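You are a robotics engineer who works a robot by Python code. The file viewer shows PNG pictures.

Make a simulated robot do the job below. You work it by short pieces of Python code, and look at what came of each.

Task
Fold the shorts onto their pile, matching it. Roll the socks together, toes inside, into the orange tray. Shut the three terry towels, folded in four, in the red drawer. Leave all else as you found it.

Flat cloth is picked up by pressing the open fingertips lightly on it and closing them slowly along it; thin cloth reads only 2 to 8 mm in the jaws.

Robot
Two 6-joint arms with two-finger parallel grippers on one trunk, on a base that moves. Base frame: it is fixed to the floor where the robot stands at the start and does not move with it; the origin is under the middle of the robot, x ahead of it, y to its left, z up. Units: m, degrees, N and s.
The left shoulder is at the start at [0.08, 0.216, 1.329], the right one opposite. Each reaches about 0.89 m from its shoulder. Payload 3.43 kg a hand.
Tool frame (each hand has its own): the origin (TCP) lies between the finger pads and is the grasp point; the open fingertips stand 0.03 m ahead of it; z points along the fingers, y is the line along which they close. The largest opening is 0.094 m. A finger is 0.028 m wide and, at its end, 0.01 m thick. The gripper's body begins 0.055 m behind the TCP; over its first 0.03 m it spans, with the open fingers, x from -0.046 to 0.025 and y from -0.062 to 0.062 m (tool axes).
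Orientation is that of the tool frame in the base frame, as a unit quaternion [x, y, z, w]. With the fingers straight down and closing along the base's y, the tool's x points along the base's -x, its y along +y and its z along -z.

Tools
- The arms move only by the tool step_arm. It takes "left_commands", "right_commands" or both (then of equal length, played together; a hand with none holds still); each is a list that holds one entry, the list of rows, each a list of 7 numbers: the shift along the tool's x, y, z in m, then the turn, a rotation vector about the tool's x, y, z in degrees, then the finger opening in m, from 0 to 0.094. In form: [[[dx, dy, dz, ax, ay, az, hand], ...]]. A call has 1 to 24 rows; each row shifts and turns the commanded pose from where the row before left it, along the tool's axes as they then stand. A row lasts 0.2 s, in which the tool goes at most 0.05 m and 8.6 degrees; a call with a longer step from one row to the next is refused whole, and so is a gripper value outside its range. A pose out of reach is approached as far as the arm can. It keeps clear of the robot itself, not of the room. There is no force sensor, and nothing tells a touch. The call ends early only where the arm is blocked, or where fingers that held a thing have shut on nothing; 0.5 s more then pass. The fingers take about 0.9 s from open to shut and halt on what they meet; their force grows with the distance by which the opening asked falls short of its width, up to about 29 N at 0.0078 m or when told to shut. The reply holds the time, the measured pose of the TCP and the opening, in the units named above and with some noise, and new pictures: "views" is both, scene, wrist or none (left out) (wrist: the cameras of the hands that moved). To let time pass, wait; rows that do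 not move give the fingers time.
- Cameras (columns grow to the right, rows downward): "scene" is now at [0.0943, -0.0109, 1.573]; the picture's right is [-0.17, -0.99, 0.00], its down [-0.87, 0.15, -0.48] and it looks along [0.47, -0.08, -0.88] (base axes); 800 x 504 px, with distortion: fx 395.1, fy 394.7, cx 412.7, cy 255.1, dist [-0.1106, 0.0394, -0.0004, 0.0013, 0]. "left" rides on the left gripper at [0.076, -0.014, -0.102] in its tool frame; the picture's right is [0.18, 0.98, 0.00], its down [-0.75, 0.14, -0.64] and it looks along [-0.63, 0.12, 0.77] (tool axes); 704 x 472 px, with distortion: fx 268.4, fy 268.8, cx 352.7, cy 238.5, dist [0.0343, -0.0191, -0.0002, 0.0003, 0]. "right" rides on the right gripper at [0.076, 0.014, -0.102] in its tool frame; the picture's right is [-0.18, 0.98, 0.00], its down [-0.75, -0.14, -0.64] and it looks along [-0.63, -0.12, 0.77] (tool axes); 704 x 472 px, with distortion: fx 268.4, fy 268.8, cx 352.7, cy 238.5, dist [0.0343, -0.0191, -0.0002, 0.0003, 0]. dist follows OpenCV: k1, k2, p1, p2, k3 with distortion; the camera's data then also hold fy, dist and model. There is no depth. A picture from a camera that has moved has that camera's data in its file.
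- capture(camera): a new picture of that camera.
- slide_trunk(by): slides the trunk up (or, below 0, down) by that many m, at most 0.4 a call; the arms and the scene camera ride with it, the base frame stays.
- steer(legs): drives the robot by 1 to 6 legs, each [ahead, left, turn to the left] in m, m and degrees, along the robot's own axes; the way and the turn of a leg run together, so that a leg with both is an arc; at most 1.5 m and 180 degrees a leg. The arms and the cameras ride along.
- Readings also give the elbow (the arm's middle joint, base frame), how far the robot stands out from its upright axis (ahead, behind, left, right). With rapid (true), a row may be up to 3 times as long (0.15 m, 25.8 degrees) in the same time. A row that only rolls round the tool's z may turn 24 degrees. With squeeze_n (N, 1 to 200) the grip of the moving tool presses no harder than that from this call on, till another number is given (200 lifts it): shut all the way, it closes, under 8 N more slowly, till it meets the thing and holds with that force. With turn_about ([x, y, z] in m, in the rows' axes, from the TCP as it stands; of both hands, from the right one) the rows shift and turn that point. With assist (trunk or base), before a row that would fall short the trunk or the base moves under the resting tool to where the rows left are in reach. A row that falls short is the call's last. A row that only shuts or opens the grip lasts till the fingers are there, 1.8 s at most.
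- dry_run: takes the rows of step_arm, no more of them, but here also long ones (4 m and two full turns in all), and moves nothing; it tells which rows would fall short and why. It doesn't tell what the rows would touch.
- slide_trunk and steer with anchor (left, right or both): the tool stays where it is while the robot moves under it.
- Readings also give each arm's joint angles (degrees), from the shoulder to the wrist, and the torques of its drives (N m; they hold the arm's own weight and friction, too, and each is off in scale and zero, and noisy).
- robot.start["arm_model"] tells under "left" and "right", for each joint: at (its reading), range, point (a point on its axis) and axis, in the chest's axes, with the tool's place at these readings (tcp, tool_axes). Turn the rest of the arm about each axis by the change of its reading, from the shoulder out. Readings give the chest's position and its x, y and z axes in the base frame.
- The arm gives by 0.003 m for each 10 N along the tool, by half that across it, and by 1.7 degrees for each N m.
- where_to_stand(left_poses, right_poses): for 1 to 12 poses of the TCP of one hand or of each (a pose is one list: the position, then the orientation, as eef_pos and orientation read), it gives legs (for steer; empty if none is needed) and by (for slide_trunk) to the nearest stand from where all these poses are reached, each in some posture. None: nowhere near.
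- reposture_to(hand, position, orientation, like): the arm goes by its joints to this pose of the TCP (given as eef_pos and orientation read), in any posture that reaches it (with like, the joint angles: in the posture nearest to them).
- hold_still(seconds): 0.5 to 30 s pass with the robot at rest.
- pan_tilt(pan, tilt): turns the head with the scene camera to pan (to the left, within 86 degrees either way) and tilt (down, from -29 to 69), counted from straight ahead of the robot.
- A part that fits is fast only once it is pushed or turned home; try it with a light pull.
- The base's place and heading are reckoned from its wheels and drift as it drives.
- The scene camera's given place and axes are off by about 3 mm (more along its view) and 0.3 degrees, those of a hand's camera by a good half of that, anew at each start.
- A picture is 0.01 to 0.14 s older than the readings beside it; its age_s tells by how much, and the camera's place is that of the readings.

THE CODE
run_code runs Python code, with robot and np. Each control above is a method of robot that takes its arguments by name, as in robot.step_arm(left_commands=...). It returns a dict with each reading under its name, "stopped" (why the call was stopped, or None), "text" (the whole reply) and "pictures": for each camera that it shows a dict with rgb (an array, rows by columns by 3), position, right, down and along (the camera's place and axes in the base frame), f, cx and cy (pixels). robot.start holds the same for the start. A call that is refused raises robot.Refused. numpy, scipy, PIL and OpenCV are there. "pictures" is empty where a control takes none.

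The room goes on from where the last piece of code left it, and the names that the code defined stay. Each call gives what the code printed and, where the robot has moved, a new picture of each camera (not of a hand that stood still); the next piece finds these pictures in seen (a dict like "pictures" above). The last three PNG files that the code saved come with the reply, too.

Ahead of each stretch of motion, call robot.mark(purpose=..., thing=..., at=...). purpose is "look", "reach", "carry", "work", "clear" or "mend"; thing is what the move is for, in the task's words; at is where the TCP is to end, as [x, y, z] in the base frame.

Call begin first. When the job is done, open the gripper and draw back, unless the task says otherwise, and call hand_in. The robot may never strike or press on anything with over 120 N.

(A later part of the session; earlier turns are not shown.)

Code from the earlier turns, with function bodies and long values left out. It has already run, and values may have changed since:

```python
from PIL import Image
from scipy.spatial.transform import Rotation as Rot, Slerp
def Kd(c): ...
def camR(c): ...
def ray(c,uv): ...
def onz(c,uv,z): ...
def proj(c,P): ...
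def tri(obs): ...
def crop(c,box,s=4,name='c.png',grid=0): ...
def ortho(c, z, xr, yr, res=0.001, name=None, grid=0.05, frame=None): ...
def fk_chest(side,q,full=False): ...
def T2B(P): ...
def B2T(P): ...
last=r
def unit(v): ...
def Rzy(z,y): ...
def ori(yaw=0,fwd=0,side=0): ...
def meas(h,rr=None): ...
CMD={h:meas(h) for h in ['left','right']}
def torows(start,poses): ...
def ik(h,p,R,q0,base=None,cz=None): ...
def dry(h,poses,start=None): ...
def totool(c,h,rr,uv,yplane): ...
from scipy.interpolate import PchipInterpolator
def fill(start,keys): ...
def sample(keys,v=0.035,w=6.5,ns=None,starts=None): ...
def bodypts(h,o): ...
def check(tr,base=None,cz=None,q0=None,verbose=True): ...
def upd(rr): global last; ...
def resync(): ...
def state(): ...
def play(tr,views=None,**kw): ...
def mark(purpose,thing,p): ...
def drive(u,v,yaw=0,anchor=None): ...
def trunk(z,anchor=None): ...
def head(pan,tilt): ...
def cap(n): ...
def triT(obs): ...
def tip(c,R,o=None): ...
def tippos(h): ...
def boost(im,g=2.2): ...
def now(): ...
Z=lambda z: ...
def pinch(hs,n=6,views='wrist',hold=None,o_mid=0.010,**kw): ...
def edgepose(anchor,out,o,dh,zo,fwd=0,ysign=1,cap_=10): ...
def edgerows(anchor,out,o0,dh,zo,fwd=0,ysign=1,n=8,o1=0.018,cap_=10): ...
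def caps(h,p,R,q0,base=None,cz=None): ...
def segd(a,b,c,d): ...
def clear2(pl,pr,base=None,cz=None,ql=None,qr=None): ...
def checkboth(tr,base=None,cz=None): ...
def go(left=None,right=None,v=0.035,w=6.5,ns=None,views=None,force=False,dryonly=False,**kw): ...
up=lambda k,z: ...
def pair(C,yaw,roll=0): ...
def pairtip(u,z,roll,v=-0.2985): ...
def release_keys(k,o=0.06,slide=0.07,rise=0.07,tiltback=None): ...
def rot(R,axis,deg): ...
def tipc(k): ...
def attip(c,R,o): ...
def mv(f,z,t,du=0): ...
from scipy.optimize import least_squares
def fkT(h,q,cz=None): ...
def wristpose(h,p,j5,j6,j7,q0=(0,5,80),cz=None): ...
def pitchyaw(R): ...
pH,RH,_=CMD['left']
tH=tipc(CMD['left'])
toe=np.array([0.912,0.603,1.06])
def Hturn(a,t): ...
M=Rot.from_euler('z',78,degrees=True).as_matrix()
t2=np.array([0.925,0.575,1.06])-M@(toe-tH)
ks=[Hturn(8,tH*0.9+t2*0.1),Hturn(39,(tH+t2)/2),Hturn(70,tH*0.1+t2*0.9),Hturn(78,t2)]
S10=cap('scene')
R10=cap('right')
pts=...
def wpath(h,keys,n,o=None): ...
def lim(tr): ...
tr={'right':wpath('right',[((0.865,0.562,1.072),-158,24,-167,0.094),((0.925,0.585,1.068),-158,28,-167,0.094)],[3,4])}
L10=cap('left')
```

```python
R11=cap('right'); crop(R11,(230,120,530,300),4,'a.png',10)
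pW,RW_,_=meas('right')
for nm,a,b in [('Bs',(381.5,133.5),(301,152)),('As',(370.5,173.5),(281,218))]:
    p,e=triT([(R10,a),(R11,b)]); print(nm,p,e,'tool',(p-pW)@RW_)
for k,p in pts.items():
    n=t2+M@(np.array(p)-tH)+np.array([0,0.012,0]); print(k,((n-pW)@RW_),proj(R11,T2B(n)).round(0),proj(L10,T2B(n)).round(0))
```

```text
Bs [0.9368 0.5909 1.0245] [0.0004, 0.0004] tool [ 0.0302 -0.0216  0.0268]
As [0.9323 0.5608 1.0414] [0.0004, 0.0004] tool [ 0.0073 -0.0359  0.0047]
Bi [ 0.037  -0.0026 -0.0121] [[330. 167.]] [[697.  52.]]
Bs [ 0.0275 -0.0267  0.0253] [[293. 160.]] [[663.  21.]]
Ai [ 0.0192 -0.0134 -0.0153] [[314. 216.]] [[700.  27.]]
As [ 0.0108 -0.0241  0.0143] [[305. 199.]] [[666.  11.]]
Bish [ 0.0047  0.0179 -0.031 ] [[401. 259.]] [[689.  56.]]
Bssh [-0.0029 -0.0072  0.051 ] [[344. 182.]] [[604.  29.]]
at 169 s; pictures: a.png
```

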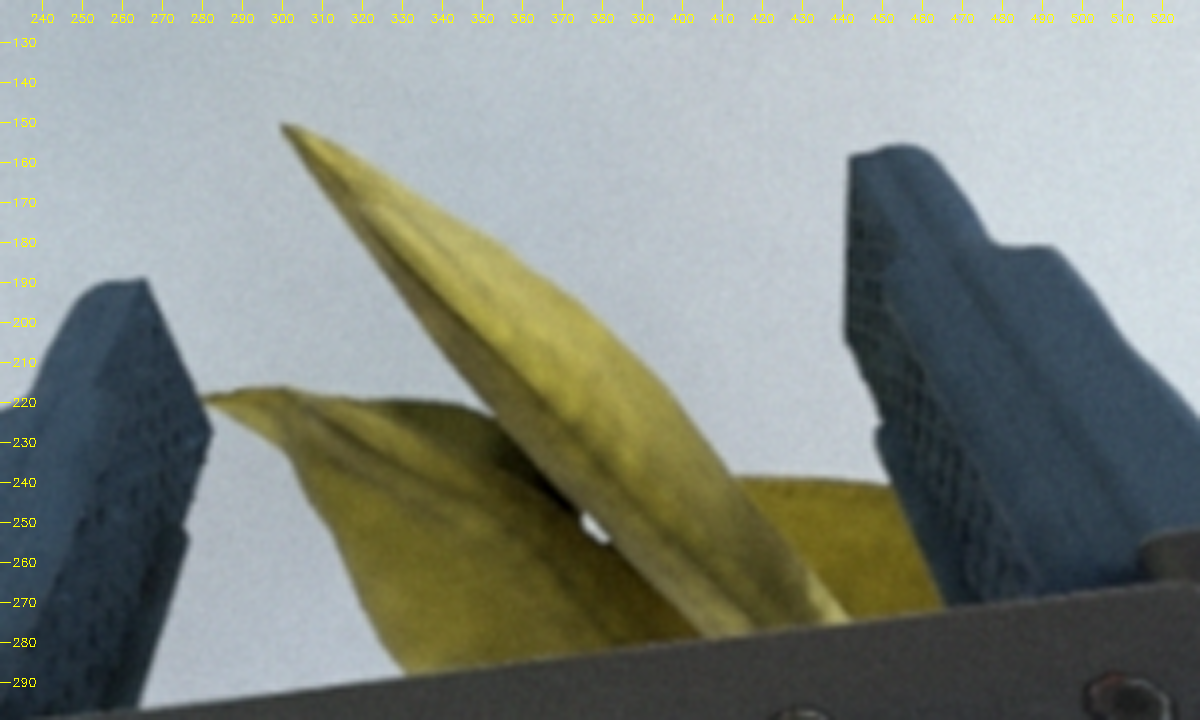

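```python
p,R,_=CMD['right']
mark('work','socks',p)
rr=play({'right':[(p+Z(0.001*i),R,o) for i,o in enumerate([0.07,0.048,0.028,0.012])]+[(p+Z(0.004),R,0.0)]},views='wrist'); state()
crop(rr['pictures']['right'],(230,100,530,300),3,'a.png');
W=CMD['right'][0].copy(); a=CMD['right'][1][:,2]; l=unit(np.cross([0,0,1],a)); n=np.cross(a,l)
d=tipc(CMD['left'])-W; print('axial',d@a,'left',d@l,'up',d@n)
def Hp(phi,r_,ax,R): 
    f=np.radians(phi); return attip(W+ax*a+r_*(np.cos(f)*n+np.sin(f)*l),R,0.0)
ks=[Hp(25,0.275,-0.075,rot(RH,'z',45)),Hp(55,0.262,-0.085,ori(30,12,-55)),Hp(90,0.25,-0.095,ori(26,10,-50))]
tr=go(left=ks,v=0.035,dryonly=True)
```

```text
left [0.9145 0.6181 1.3771] err [-0.2 -0.1  0.6] ang 0.3 open 0.0065 q [-34.1, 38.2, 0.0, 110.6, -41.6, -101.8, 96.7] tq [-1.17, 16.74, -0.13, 3.77, -0.72, 0.94, -0.02]
right [0.926  0.5852 1.0725] err [1.  0.2 0.5] ang 0.2 open 0.0083 q [-16.3, 5.6, 0.0, 91.1, -159.1, 28.9, -165.8] tq [0.05, 10.62, -0.04, 9.02, 0.46, -1.01, -0.14]
t 170.6 chest [0.2989 0.6121 1.5002] yaw -0.60
axial -0.07075502785424546 left 0.03008195204675608 up 0.28067596506657916
left n 15 margin 9 (6, array([  -1.,   18.,    0.,  138.,   22., -102.,   63.])) jump 11 D 0.420 tipz 1.095 bodyz 1.107 elbz 1.15 umax 0.937 qend [ 21. -11.   0. 129.  49. -98.  17.]
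arm gap (0.149, (0, 1), 0)
at 171 s; pictures: scene, right, a.png
```

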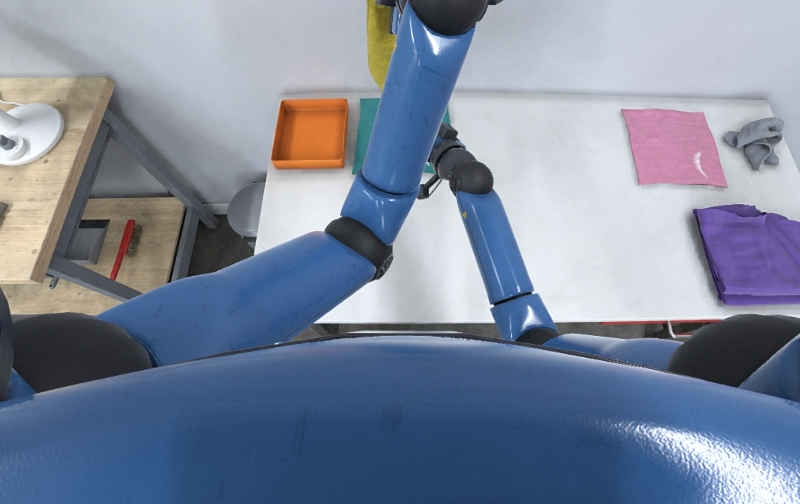

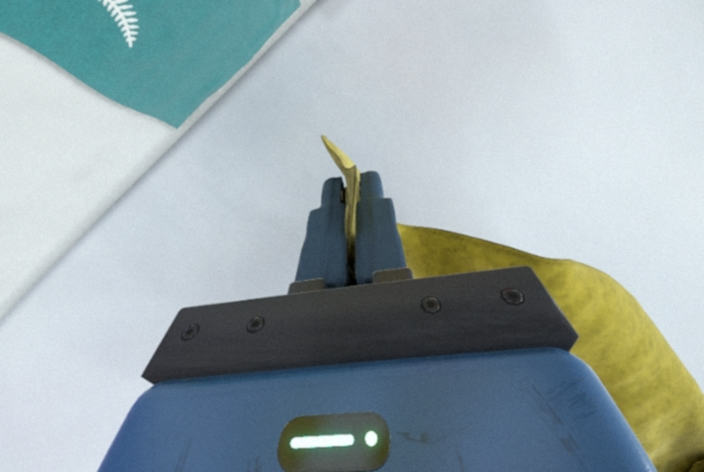

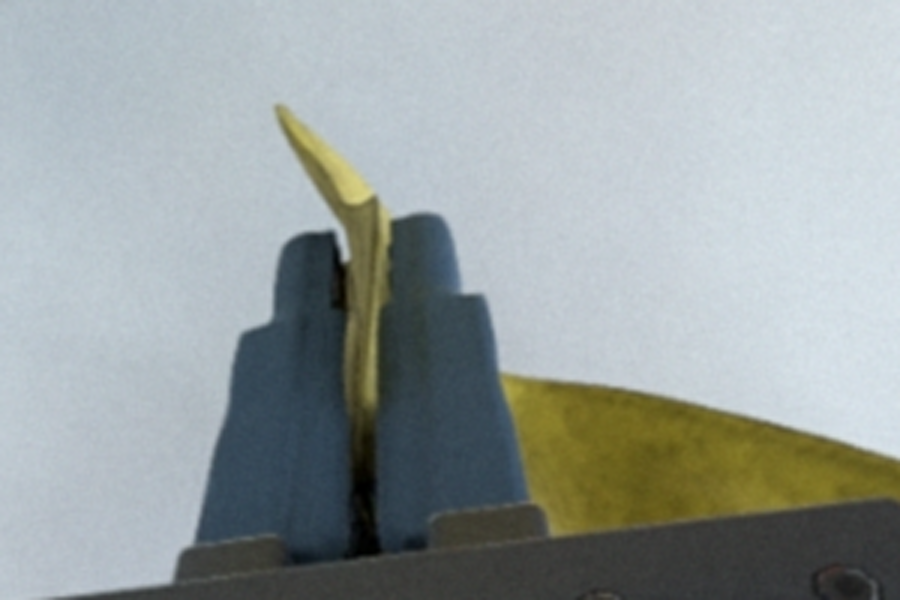

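```python
ks=[Hp(25,0.275,-0.075,rot(RH,'z',45)),Hp(55,0.26,-0.08,ori(30,12,-55)),Hp(90,0.245,-0.085,ori(26,10,-50)),Hp(125,0.235,-0.085,ori(26,8,-42))]
mark('work','socks',ks[-1][0])
rr=go(left=ks,v=0.035,views='both'); state()
S11=rr['pictures']['scene']; R11=cap('right'); crop(S11,(280,90,540,290),4,'a.png'); Image.fromarray(R11['rgb']).save('b.png')
```

```text
left n 19 margin 9 (6, array([  -1.,   18.,    0.,  138.,   23., -102.,   62.])) jump 11 D 0.435 tipz 0.966 bodyz 0.993 elbz 1.15 umax 0.936 qend [  2. -16.   0. 114.  36. -74.  19.]
arm gap (0.123, (6, 5), 18)
left [0.7146 0.7182 0.9966] err [-0.5 -0.3 -0.1] ang 0.2 open 0.0067 q [2.1, -16.3, 0.0, 113.9, 36.1, -74.3, 18.7] tq [-1.27, 2.38, -0.37, 5.47, 0.1, -0.1, -0.08]
right [0.9253 0.5853 1.0724] err [0.3 0.3 0.4] ang 0.2 open 0.0083 q [-16.4, 5.5, 0.0, 91.3, -159.1, 28.9, -165.8] tq [0.49, 11.65, 0.14, 9.62, 0.55, -1.52, -0.12]
t 175.4 chest [0.2991 0.612  1.5002] yaw -0.60
at 176 s; pictures: scene, left, a.png, b.png
```

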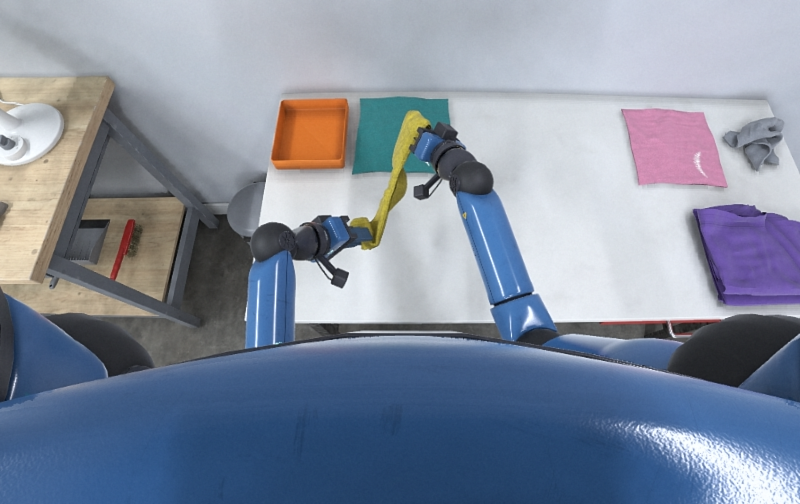

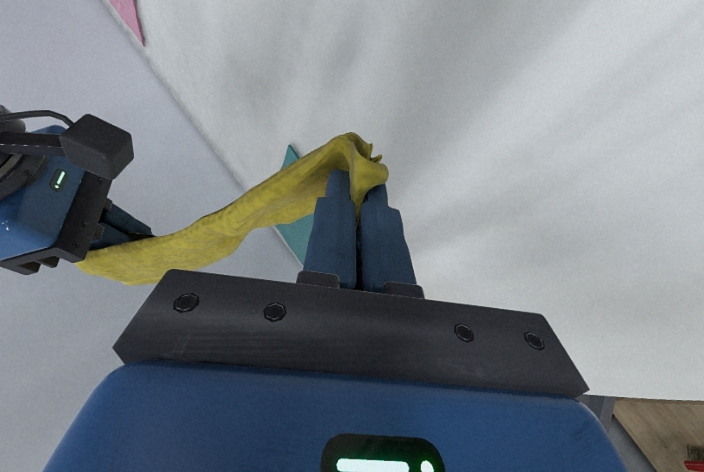

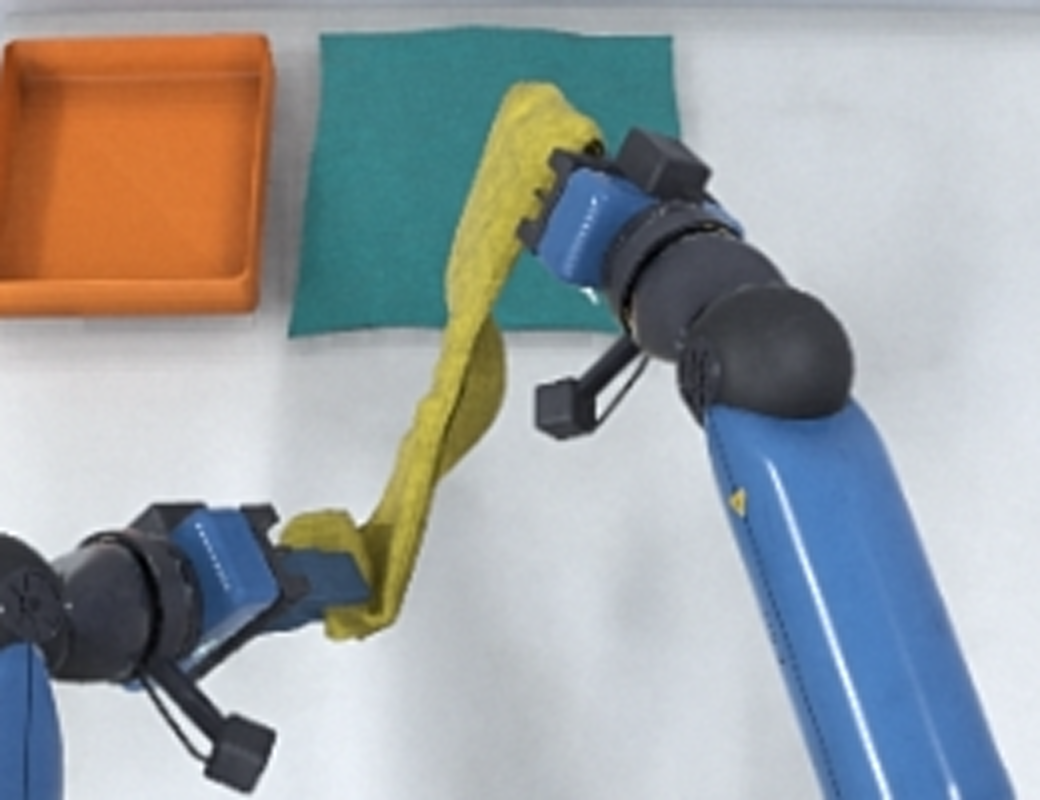

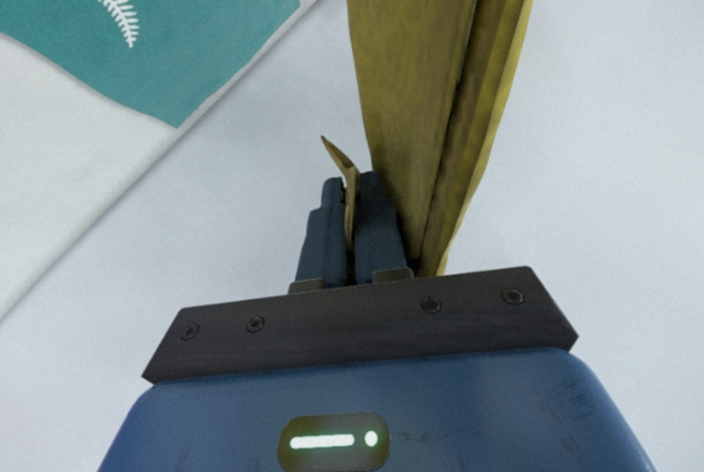

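```python
Rr_=ori(26,8,-35)
k1=attip((0.83,0.675,0.865),Rr_,0.0)
mark('clear','socks',(0.80,0.80,0.98))
go(left=[k1],v=0.03)
rr=go(left=[(k1[0]+Z(0.003),Rr_,0.05),attip((0.81,0.75,0.90),Rr_,0.07),attip((0.80,0.80,0.97),ori(-25,25,-25),0.094)],ns=[3,3,None],views='both'); state()
S11=rr['pictures']['scene']; R11=cap('right'); crop(S11,(280,90,540,290),4,'a.png'); Image.fromarray(R11['rgb']).save('b.png')
```

```text
left n 6 margin 38 (0, array([  0., -13.,   0., 109.,  35., -72.,  19.])) jump 7 D 0.577 tipz 0.857 bodyz 0.895 elbz 9.00 umax 0.859 qend [ -6.   4.   0.  78.  30. -58.  19.]
arm gap (0.083, (3, 5), 4)
left n 14 margin 18 (13, array([ 16.,   6.,   0.,  95.,  35., -97., -40.])) jump 8 D 0.576 tipz 0.846 bodyz 0.896 elbz 9.00 umax 0.859 qend [ 16.   6.   0.  95.  35. -97. -40.]
arm gap (0.084, (3, 5), 2)
left [0.7948 0.8159 0.9954] err [-0.1 -0.4  0.8] ang 0.2 open 0.0938 q [15.8, 5.6, 0.0, 94.7, 35.2, -97.2, -40.2] tq [-1.65, 9.28, -0.23, 5.23, 0.28, 0.11, -0.07]
right [0.9258 0.5853 1.0725] err [0.8 0.3 0.5] ang 0.1 open 0.0083 q [-16.4, 5.5, 0.0, 91.3, -159.1, 29.0, -165.7] tq [-0.18, 11.11, 0.02, 9.21, 0.57, -1.09, -0.14]
t 181.7 chest [0.2992 0.6121 1.5001] yaw -0.60
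at 182 s; pictures: scene, left, a.png, b.png
```

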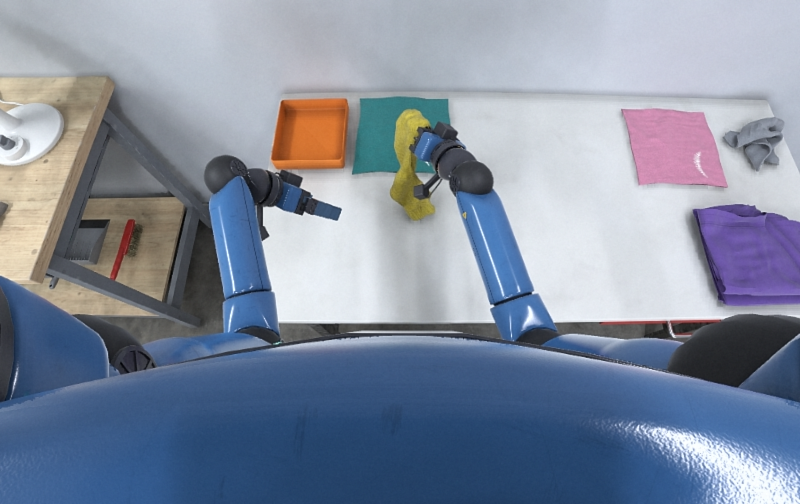

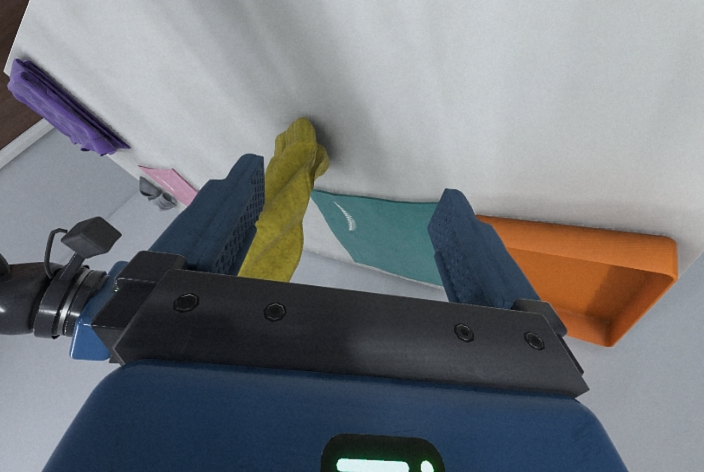

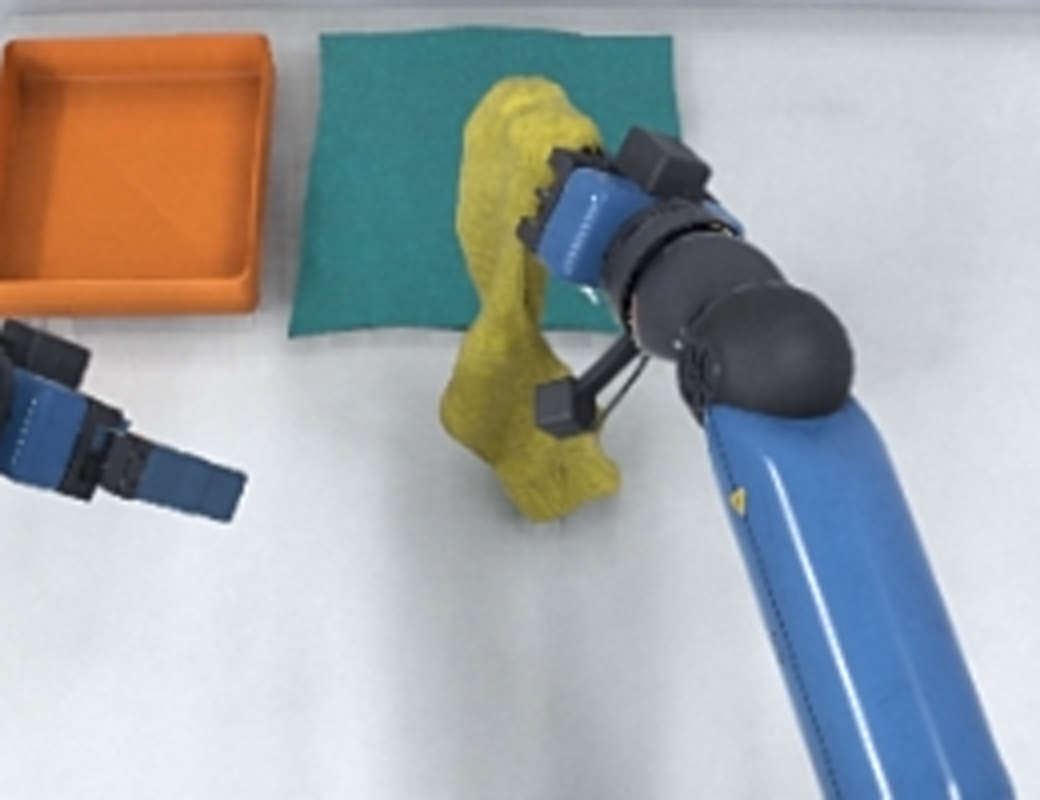

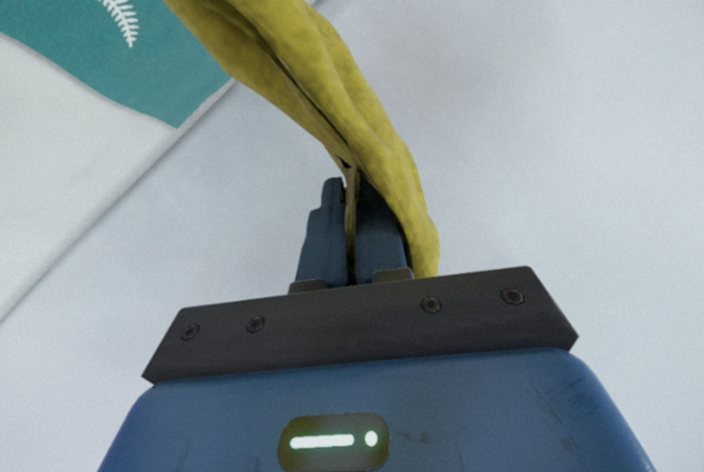

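```python
def lookat(p,target,xhint,ang=12):
    z=unit(np.array(target)-np.array(p))
    for _ in range(6):
        x=unit(np.array(xhint)-z*(np.array(xhint)@z)); R=np.c_[x,np.cross(z,x),z]
        c=np.array(p)+R@np.array([0.076,0,-0.102]); d=unit(np.array(target)-c)
        z=unit(d*np.cos(np.radians(ang))+unit(x-d*(x@d))*np.sin(np.radians(ang)))
    x=unit(np.array(xhint)-z*(np.array(xhint)@z)); return np.c_[x,np.cross(z,x),z]
Wp=np.array([0.925,0.585,1.075])
ph=np.array([0.86,0.765,1.10]); RLK=lookat(ph,Wp+Z(-0.03),(-0.9,-0.3,-0.3),ang=18)
tw=wpath('right',[(Wp,-135,16,-165,0.0),(Wp,-75,12,-165,0.0)],[5,8])
tl=sample({'left':[(ph,RLK,0.094)]},ns=[13])['left']
tr={'right':tw,'left':tl}; print(len(tw),len(tl))
check(tr);lim(tr);print(checkboth(tr),[pitchyaw(k[1]) for k in tw[::3]])
print(robot.dry_run(right_commands=[torows(CMD['right'],tw)],left_commands=[torows(CMD['left'],tl)])['text'])
```

```text
13 13
right n 13 margin 6 (0, array([ -16.,    5.,    0.,   90., -155.,   26., -166.])) jump 9 D 0.566 tipz 1.047 bodyz 1.000 elbz 9.00 umax 0.960 qend [ -16.    4.    0.   81.  -75.   12. -165.]
left n 13 margin 15 (4, array([  17.,   11.,    0.,   89.,   50., -100.,  -28.])) jump 3 D 0.563 tipz 0.948 bodyz 1.009 elbz 1.15 umax 0.903 qend [ 17.  15.   0.  82.  73. -95. -10.]
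right max step 0.001 turn 9.0
left max step 0.010 turn 3.7
(0.133, (6, 5), 9) [(np.float64(-17.8), np.float64(26.4)), (np.float64(-11.4), np.float64(26.4)), (np.float64(-7.9), np.float64(27.0)), (np.float64(-4.6), np.float64(27.2)), (np.float64(-1.4), np.float64(26.6))]
every row is in reach
at 182 s; pictures: scene
```

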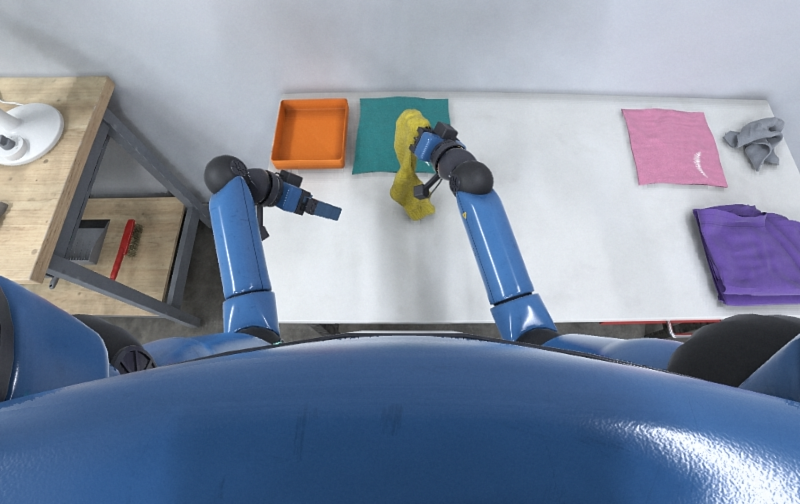

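```python
def wz(h,uv,pitch,j5,j6,j7,q0):
    def f(x):
        P,R=fkT(h,[x[0],x[1],0,x[2],j5,j6,j7]); return [P[0]-uv[0],P[1]-uv[1],(np.degrees(np.arcsin(R[2,2]))-pitch)*0.01]
    s=least_squares(f,q0); q=np.array([s.x[0],s.x[1],0,s.x[2],j5,j6,j7]); return (q,*fkT(h,q))
def wind(h,uv,pitch,j5,j6,j7,n,o=0.0):
    q=last[h+'_joint angles']; p,R,_=CMD[h]; a=np.array([p[0],p[1],pitchyaw(R)[0],q[4],q[5],q[6]],float); b=np.array([*uv,pitch,j5,j6,j7],float)
    out=[];q0=(q[0],q[1],q[3])
    for i in range(1,n+1):
        s=i/n; x=a+(b-a)*s; e=1-(1-s)**2; x[4]=a[4]+(b[4]-a[4])*e; x[2]=a[2]+(b[2]-a[2])*e
        qq,P,R=wz(h,x[:2],x[2],x[3],x[4],x[5],q0); q0=(qq[0],qq[1],qq[3]); out.append((P,R,o))
    return out
tw=wind('right',(0.925,0.585),-7,-70,11,-165,13)
tl=sample({'left':[(ph+Z(-0.03),RLK,0.094)]},ns=[13])['left']
tr={'right':tw,'left':tl}; check(tr);lim(tr);print(checkboth(tr),tw[-1][0])
mark('work','socks',tw[-1][0])
rr=play(tr,views='both'); state()
crop(rr['pictures']['scene'],(300,90,540,290),4,'a.png');
```

```text
right n 13 margin 6 (0, array([ -16.,    5.,    0.,   90., -152.,   26., -166.])) jump 7 D 0.591 tipz 1.002 bodyz 0.952 elbz 9.00 umax 0.960 qend [ -16.    6.    0.   73.  -70.   11. -165.]
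left n 13 margin 16 (3, array([ 17.,  10.,   0.,  89.,  47., -99., -32.])) jump 3 D 0.582 tipz 0.946 bodyz 1.006 elbz 1.16 umax 0.903 qend [ 17.  15.   0.  76.  72. -93. -15.]
right max step 0.006 turn 7.2
left max step 0.009 turn 3.7
(0.133, (6, 5), 11) [0.925  0.585  1.0223]
left [0.8594 0.7648 1.0706] err [-0.6 -0.2  0.6] ang 0.1 open 0.0938 q [17.3, 15.3, 0.0, 76.5, 72.3, -93.2, -14.7] tq [-0.92, 11.68, -0.36, 5.85, 0.85, 0.0, -0.04]
right [0.9258 0.5855 1.023 ] err [0.8 0.5 0.7] ang 0.2 open 0.008 q [-16.2, 6.1, 0.0, 73.2, -72.8, 11.0, -162.2] tq [-0.41, 10.86, 0.18, 8.85, 0.5, 0.45, 0.0]
t 185.1 chest [0.2987 0.6122 1.5001] yaw -0.60
at 186 s; pictures: scene, right, left, a.png
```

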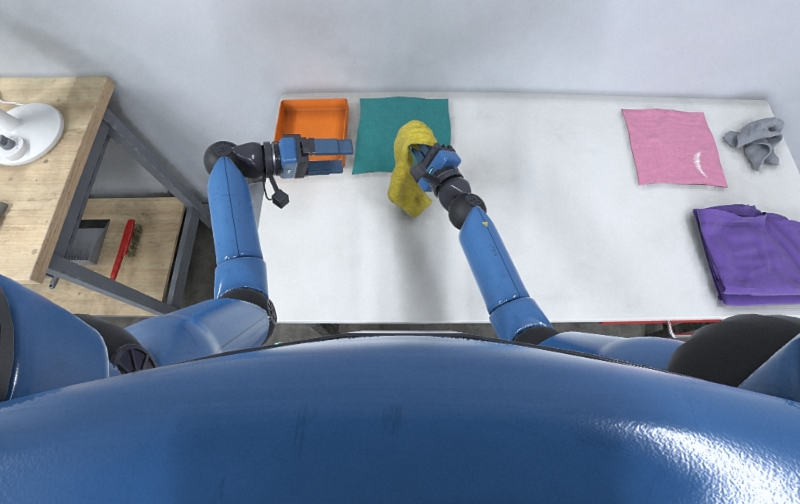

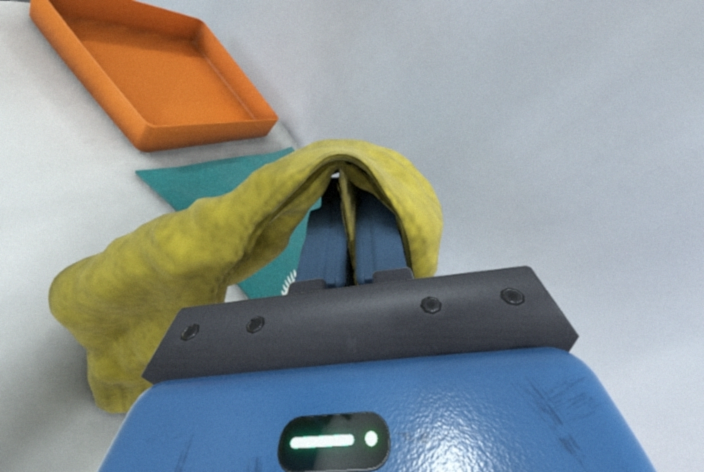

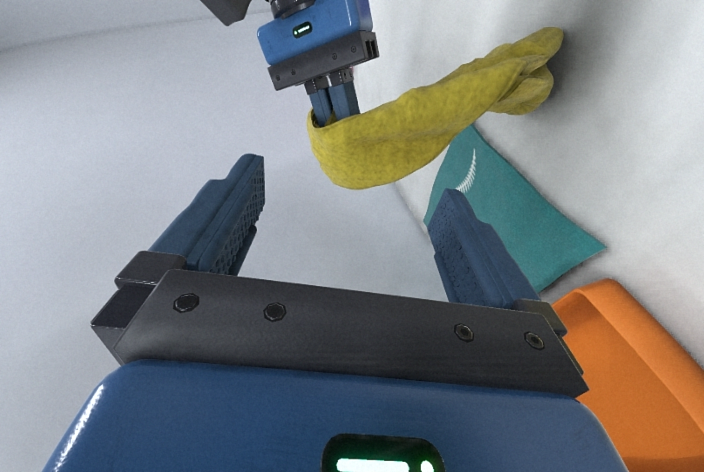

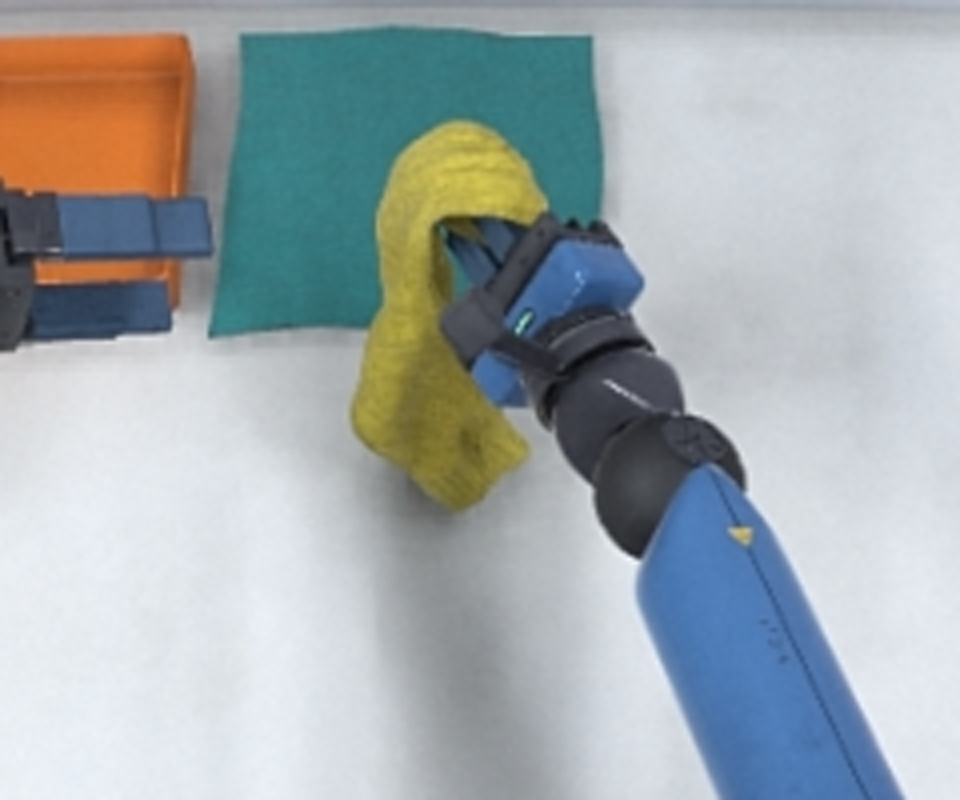

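```python
tw=wind('right',(0.925,0.585),12,25,11,-163,14)
tl=sample({'left':[(ph+Z(0.02),RLK,0.094)]},ns=[14])['left']
tr={'right':tw,'left':tl}; check(tr);lim(tr);print(checkboth(tr),tw[-1][0])
mark('work','socks',tw[-1][0])
rr=play(tr,views='both'); state()
crop(rr['pictures']['scene'],(300,60,540,260),4,'a.png');
```

```text
right n 14 margin 9 (13, array([ -21.,    4.,    0.,   88.,   25.,   11., -163.])) jump 7 D 0.583 tipz 1.022 bodyz 0.969 elbz 9.00 umax 0.959 qend [ -21.    4.    0.   88.   25.   11. -163.]
left n 14 margin 19 (13, array([ 17.,  15.,   0.,  85.,  73., -96.,  -6.])) jump 1 D 0.580 tipz 1.009 bodyz 1.027 elbz 1.16 umax 0.903 qend [ 17.  15.   0.  85.  73. -96.  -6.]
right max step 0.019 turn 7.0
left max step 0.004 turn 0.0
(0.113, (6, 3), 7) [0.925  0.585  1.1584]
left [0.8594 0.7651 1.121 ] err [-0.6  0.1  1. ] ang 0.1 open 0.0938 q [17.3, 15.3, 0.0, 85.6, 73.0, -96.0, -6.1] tq [-1.18, 12.27, -0.26, 5.33, 0.87, 0.15, -0.09]
right [0.9256 0.5855 1.1587] err [0.6 0.5 0.3] ang 0.2 open 0.008 q [-21.5, 4.1, 0.0, 88.1, 25.1, 10.7, -163.0] tq [0.22, 10.79, 0.22, 8.79, 0.26, 1.31, -0.01]
t 188.8 chest [0.2988 0.6122 1.5001] yaw -0.60
at 189 s; pictures: scene, right, left, a.png
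```

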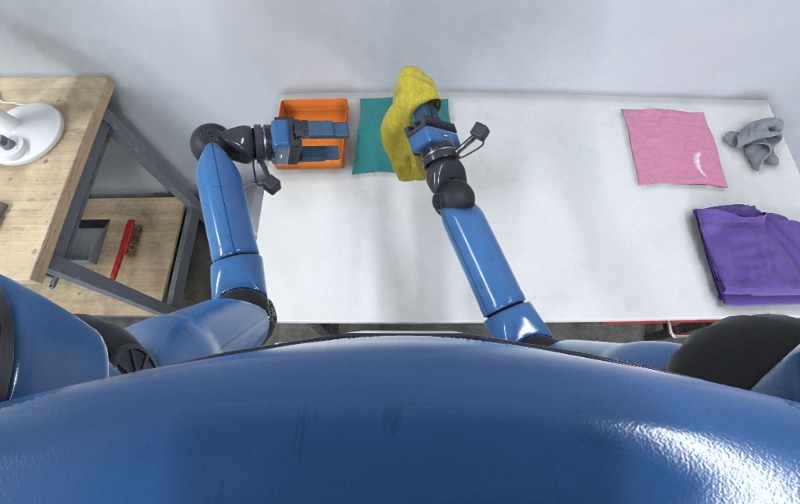

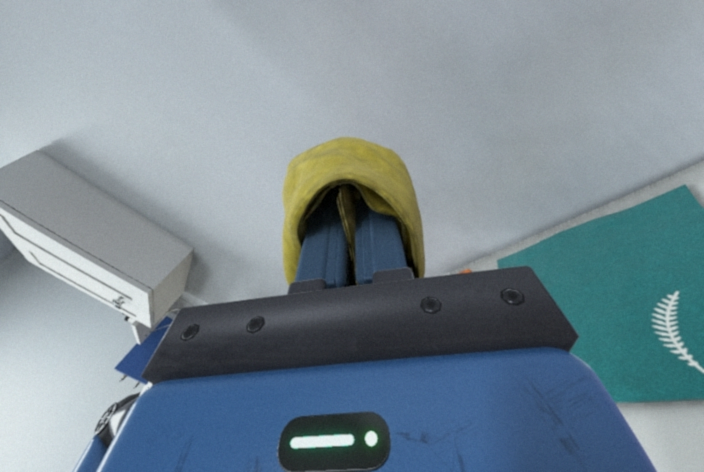

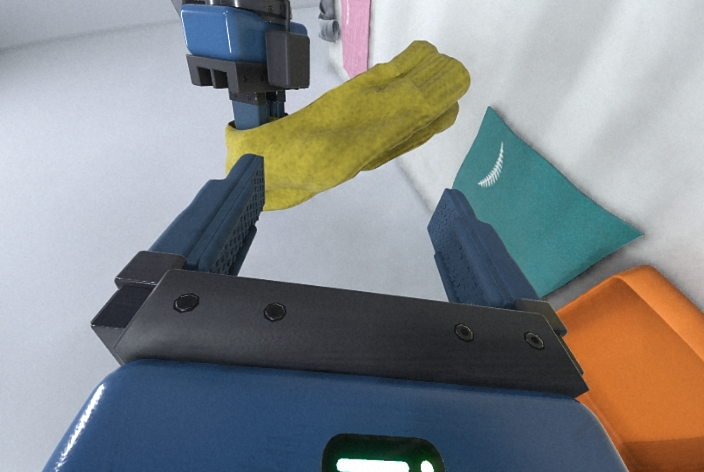

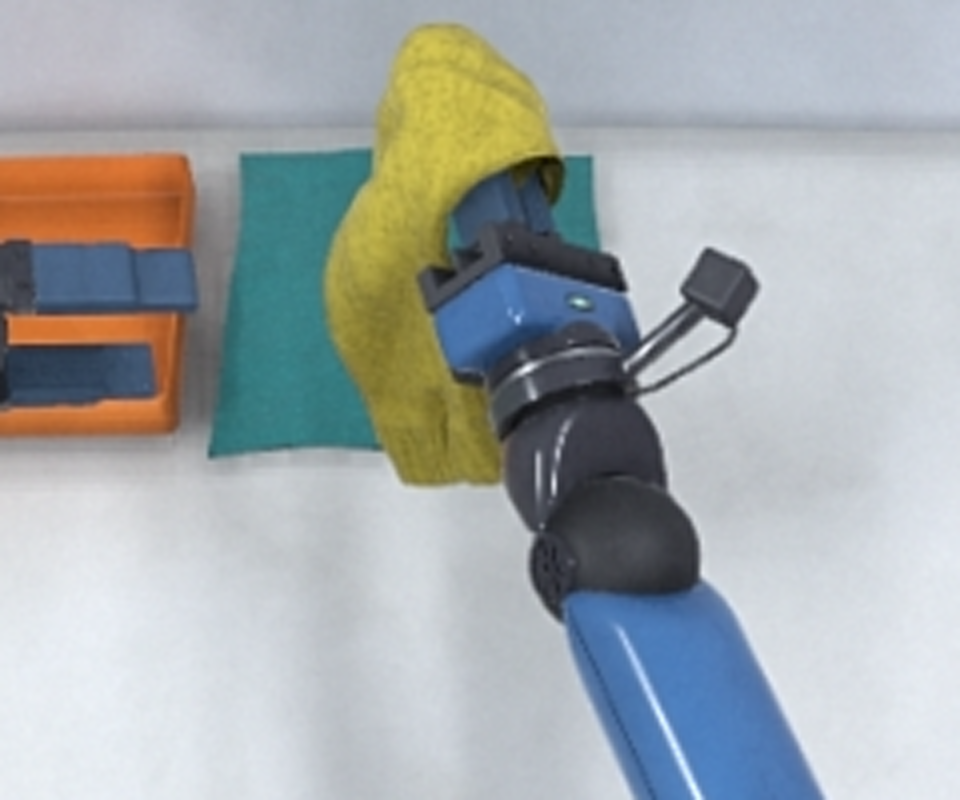

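```python
tw=wind('right',(0.925,0.585),-3,152,11,-163,17)
tl=sample({'left':[(ph+np.array([0.01,0.01,0.045]),lookat(ph+np.array([0.01,0.01,0.045]),Wp+Z(0.02),(-0.9,-0.3,-0.3),ang=14),0.094)]},ns=[17])['left']
tr={'right':tw,'left':tl}; check(tr);lim(tr);print(checkboth(tr),tw[-1][0])
mark('work','socks',tw[-1][0])
rr=play(tr,views='both'); state()
crop(rr['pictures']['scene'],(300,60,540,260),4,'a.png'); crop(rr['pictures']['left'],(180,0,520,240),3,'b.png');
```

```text
right n 17 margin 9 (16, array([ -22.,    3.,    0.,   94.,  152.,   11., -163.])) jump 7 D 0.550 tipz 1.095 bodyz 1.023 elbz 9.00 umax 0.958 qend [ -22.    3.    0.   94.  152.   11. -163.]
left n 17 margin 19 (0, array([ 17.,  15.,   0.,  85.,  73., -96.,  -6.])) jump 0 D 0.551 tipz 1.056 bodyz 1.075 elbz 1.16 umax 0.911 qend [ 19.  16.   0.  86.  76. -95.  -5.]
right max step 0.010 turn 7.7
left max step 0.002 turn 0.3
(0.117, (6, 4), 4) [0.925  0.585  1.1302]
left [0.8697 0.7751 1.1456] err [-0.3  0.1  0.6] ang 0.2 open 0.0938 q [18.6, 16.3, 0.0, 86.6, 76.3, -94.9, -4.6] tq [-1.02, 11.9, -0.35, 5.68, 0.92, 0.12, 0.0]
right [0.9267 0.5851 1.1308] err [1.7 0.1 0.6] ang 0.3 open 0.008 q [-21.5, 3.4, 0.0, 93.6, 153.9, 11.4, -164.8] tq [0.14, 10.72, -0.41, 9.19, 0.18, -1.05, 0.01]
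t 193.8 chest [0.2991 0.6122 1.5001] yaw -0.60
at 194 s; pictures: scene, right, left, a.png, b.png
```

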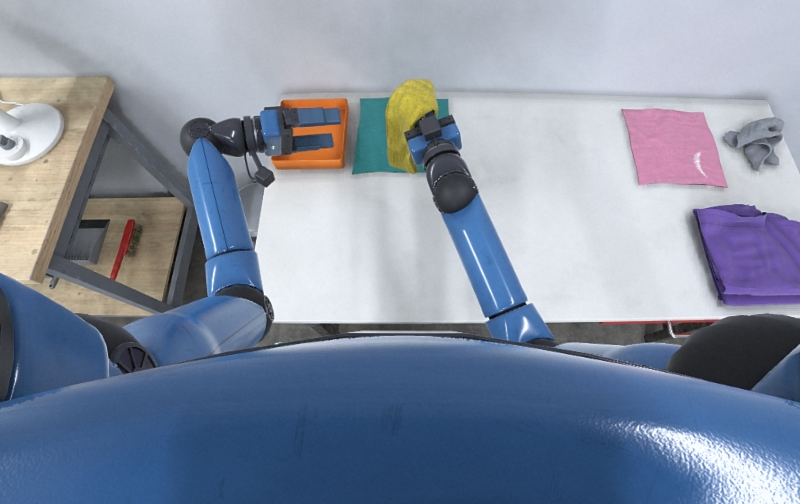

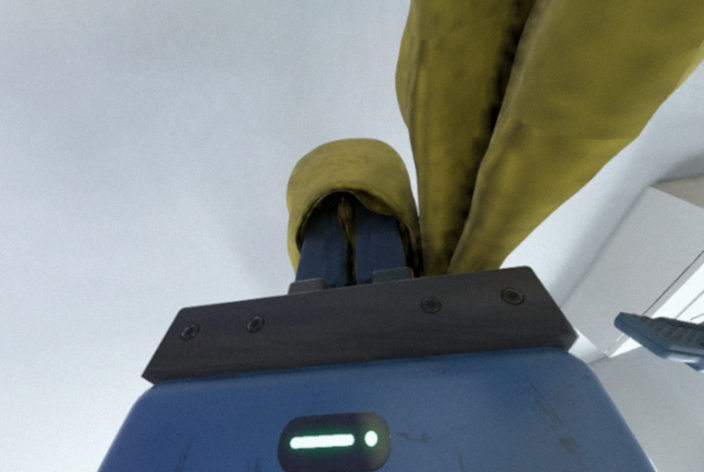

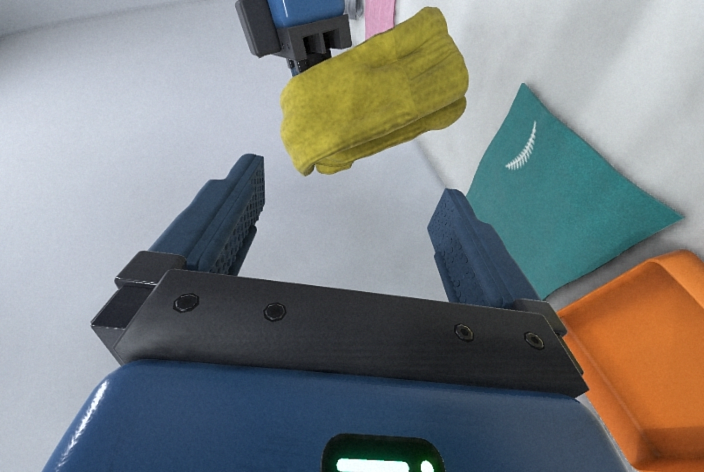

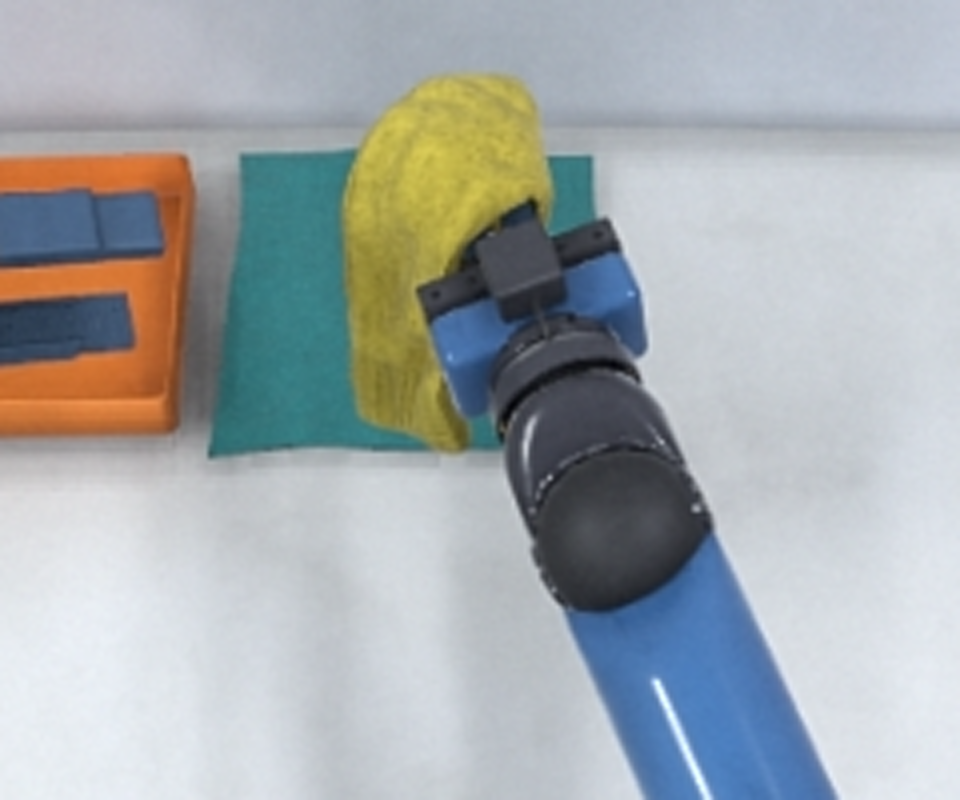

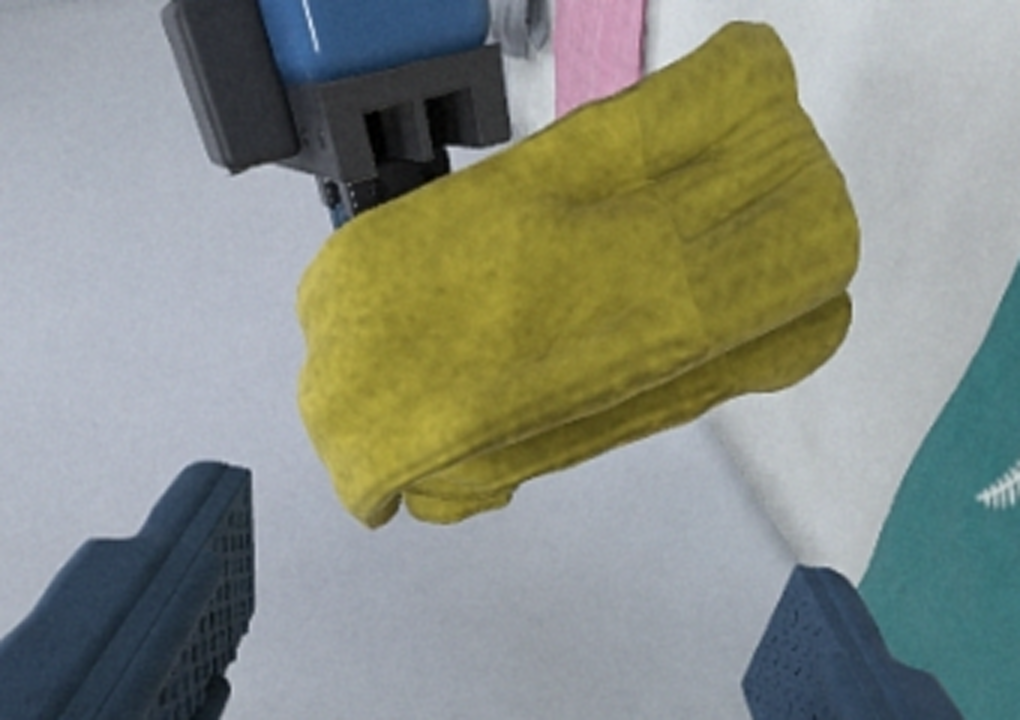

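```python
tw=wpath('right',[((0.925,0.585,1.095),154,30,-140,0.0),((0.925,0.585,1.085),154,35,-55,0.0)],[4,12])
tr={'right':tw}; check(tr);lim(tr);print(checkboth(tr),pitchyaw(tw[-1][1]))
mark('work','socks',tw[-1][0])
rr=play(tr,views='both',rapid=True); state()
L12=cap('left')
crop(rr['pictures']['scene'],(300,60,540,260),4,'a.png'); crop(L12,(200,0,540,240),3,'b.png');
```

```text
right n 16 margin 10 (15, array([-25.,   6.,   0.,  93., 154.,  35., -55.])) jump 8 D 0.521 tipz 1.061 bodyz 1.035 elbz 9.00 umax 0.959 qend [-25.   6.   0.  93. 154.  35. -55.]
right max step 0.011 turn 8.0
(0.087, (6, 5), 14) (np.float64(-21.7), np.float64(8.4))
left [0.8689 0.7749 1.1461] err [-1.1 -0.1  1.1] ang 0.2 open 0.0938 q [18.6, 16.2, 0.0, 86.8, 76.3, -94.9, -4.5] tq [-1.01, 12.31, -0.1, 5.6, 0.81, 0.25, -0.04]
right [0.9257 0.5857 1.0853] err [0.7 0.7 0.3] ang 0.2 open 0.008 q [-25.0, 6.4, 0.0, 93.4, 153.7, 35.2, -54.7] tq [-0.55, 11.39, 0.07, 9.28, 0.0, -1.0, -0.03]
t 198.5 chest [0.2989 0.6122 1.5001] yaw -0.60
at 199 s; pictures: scene, right, a.png, b.png
```

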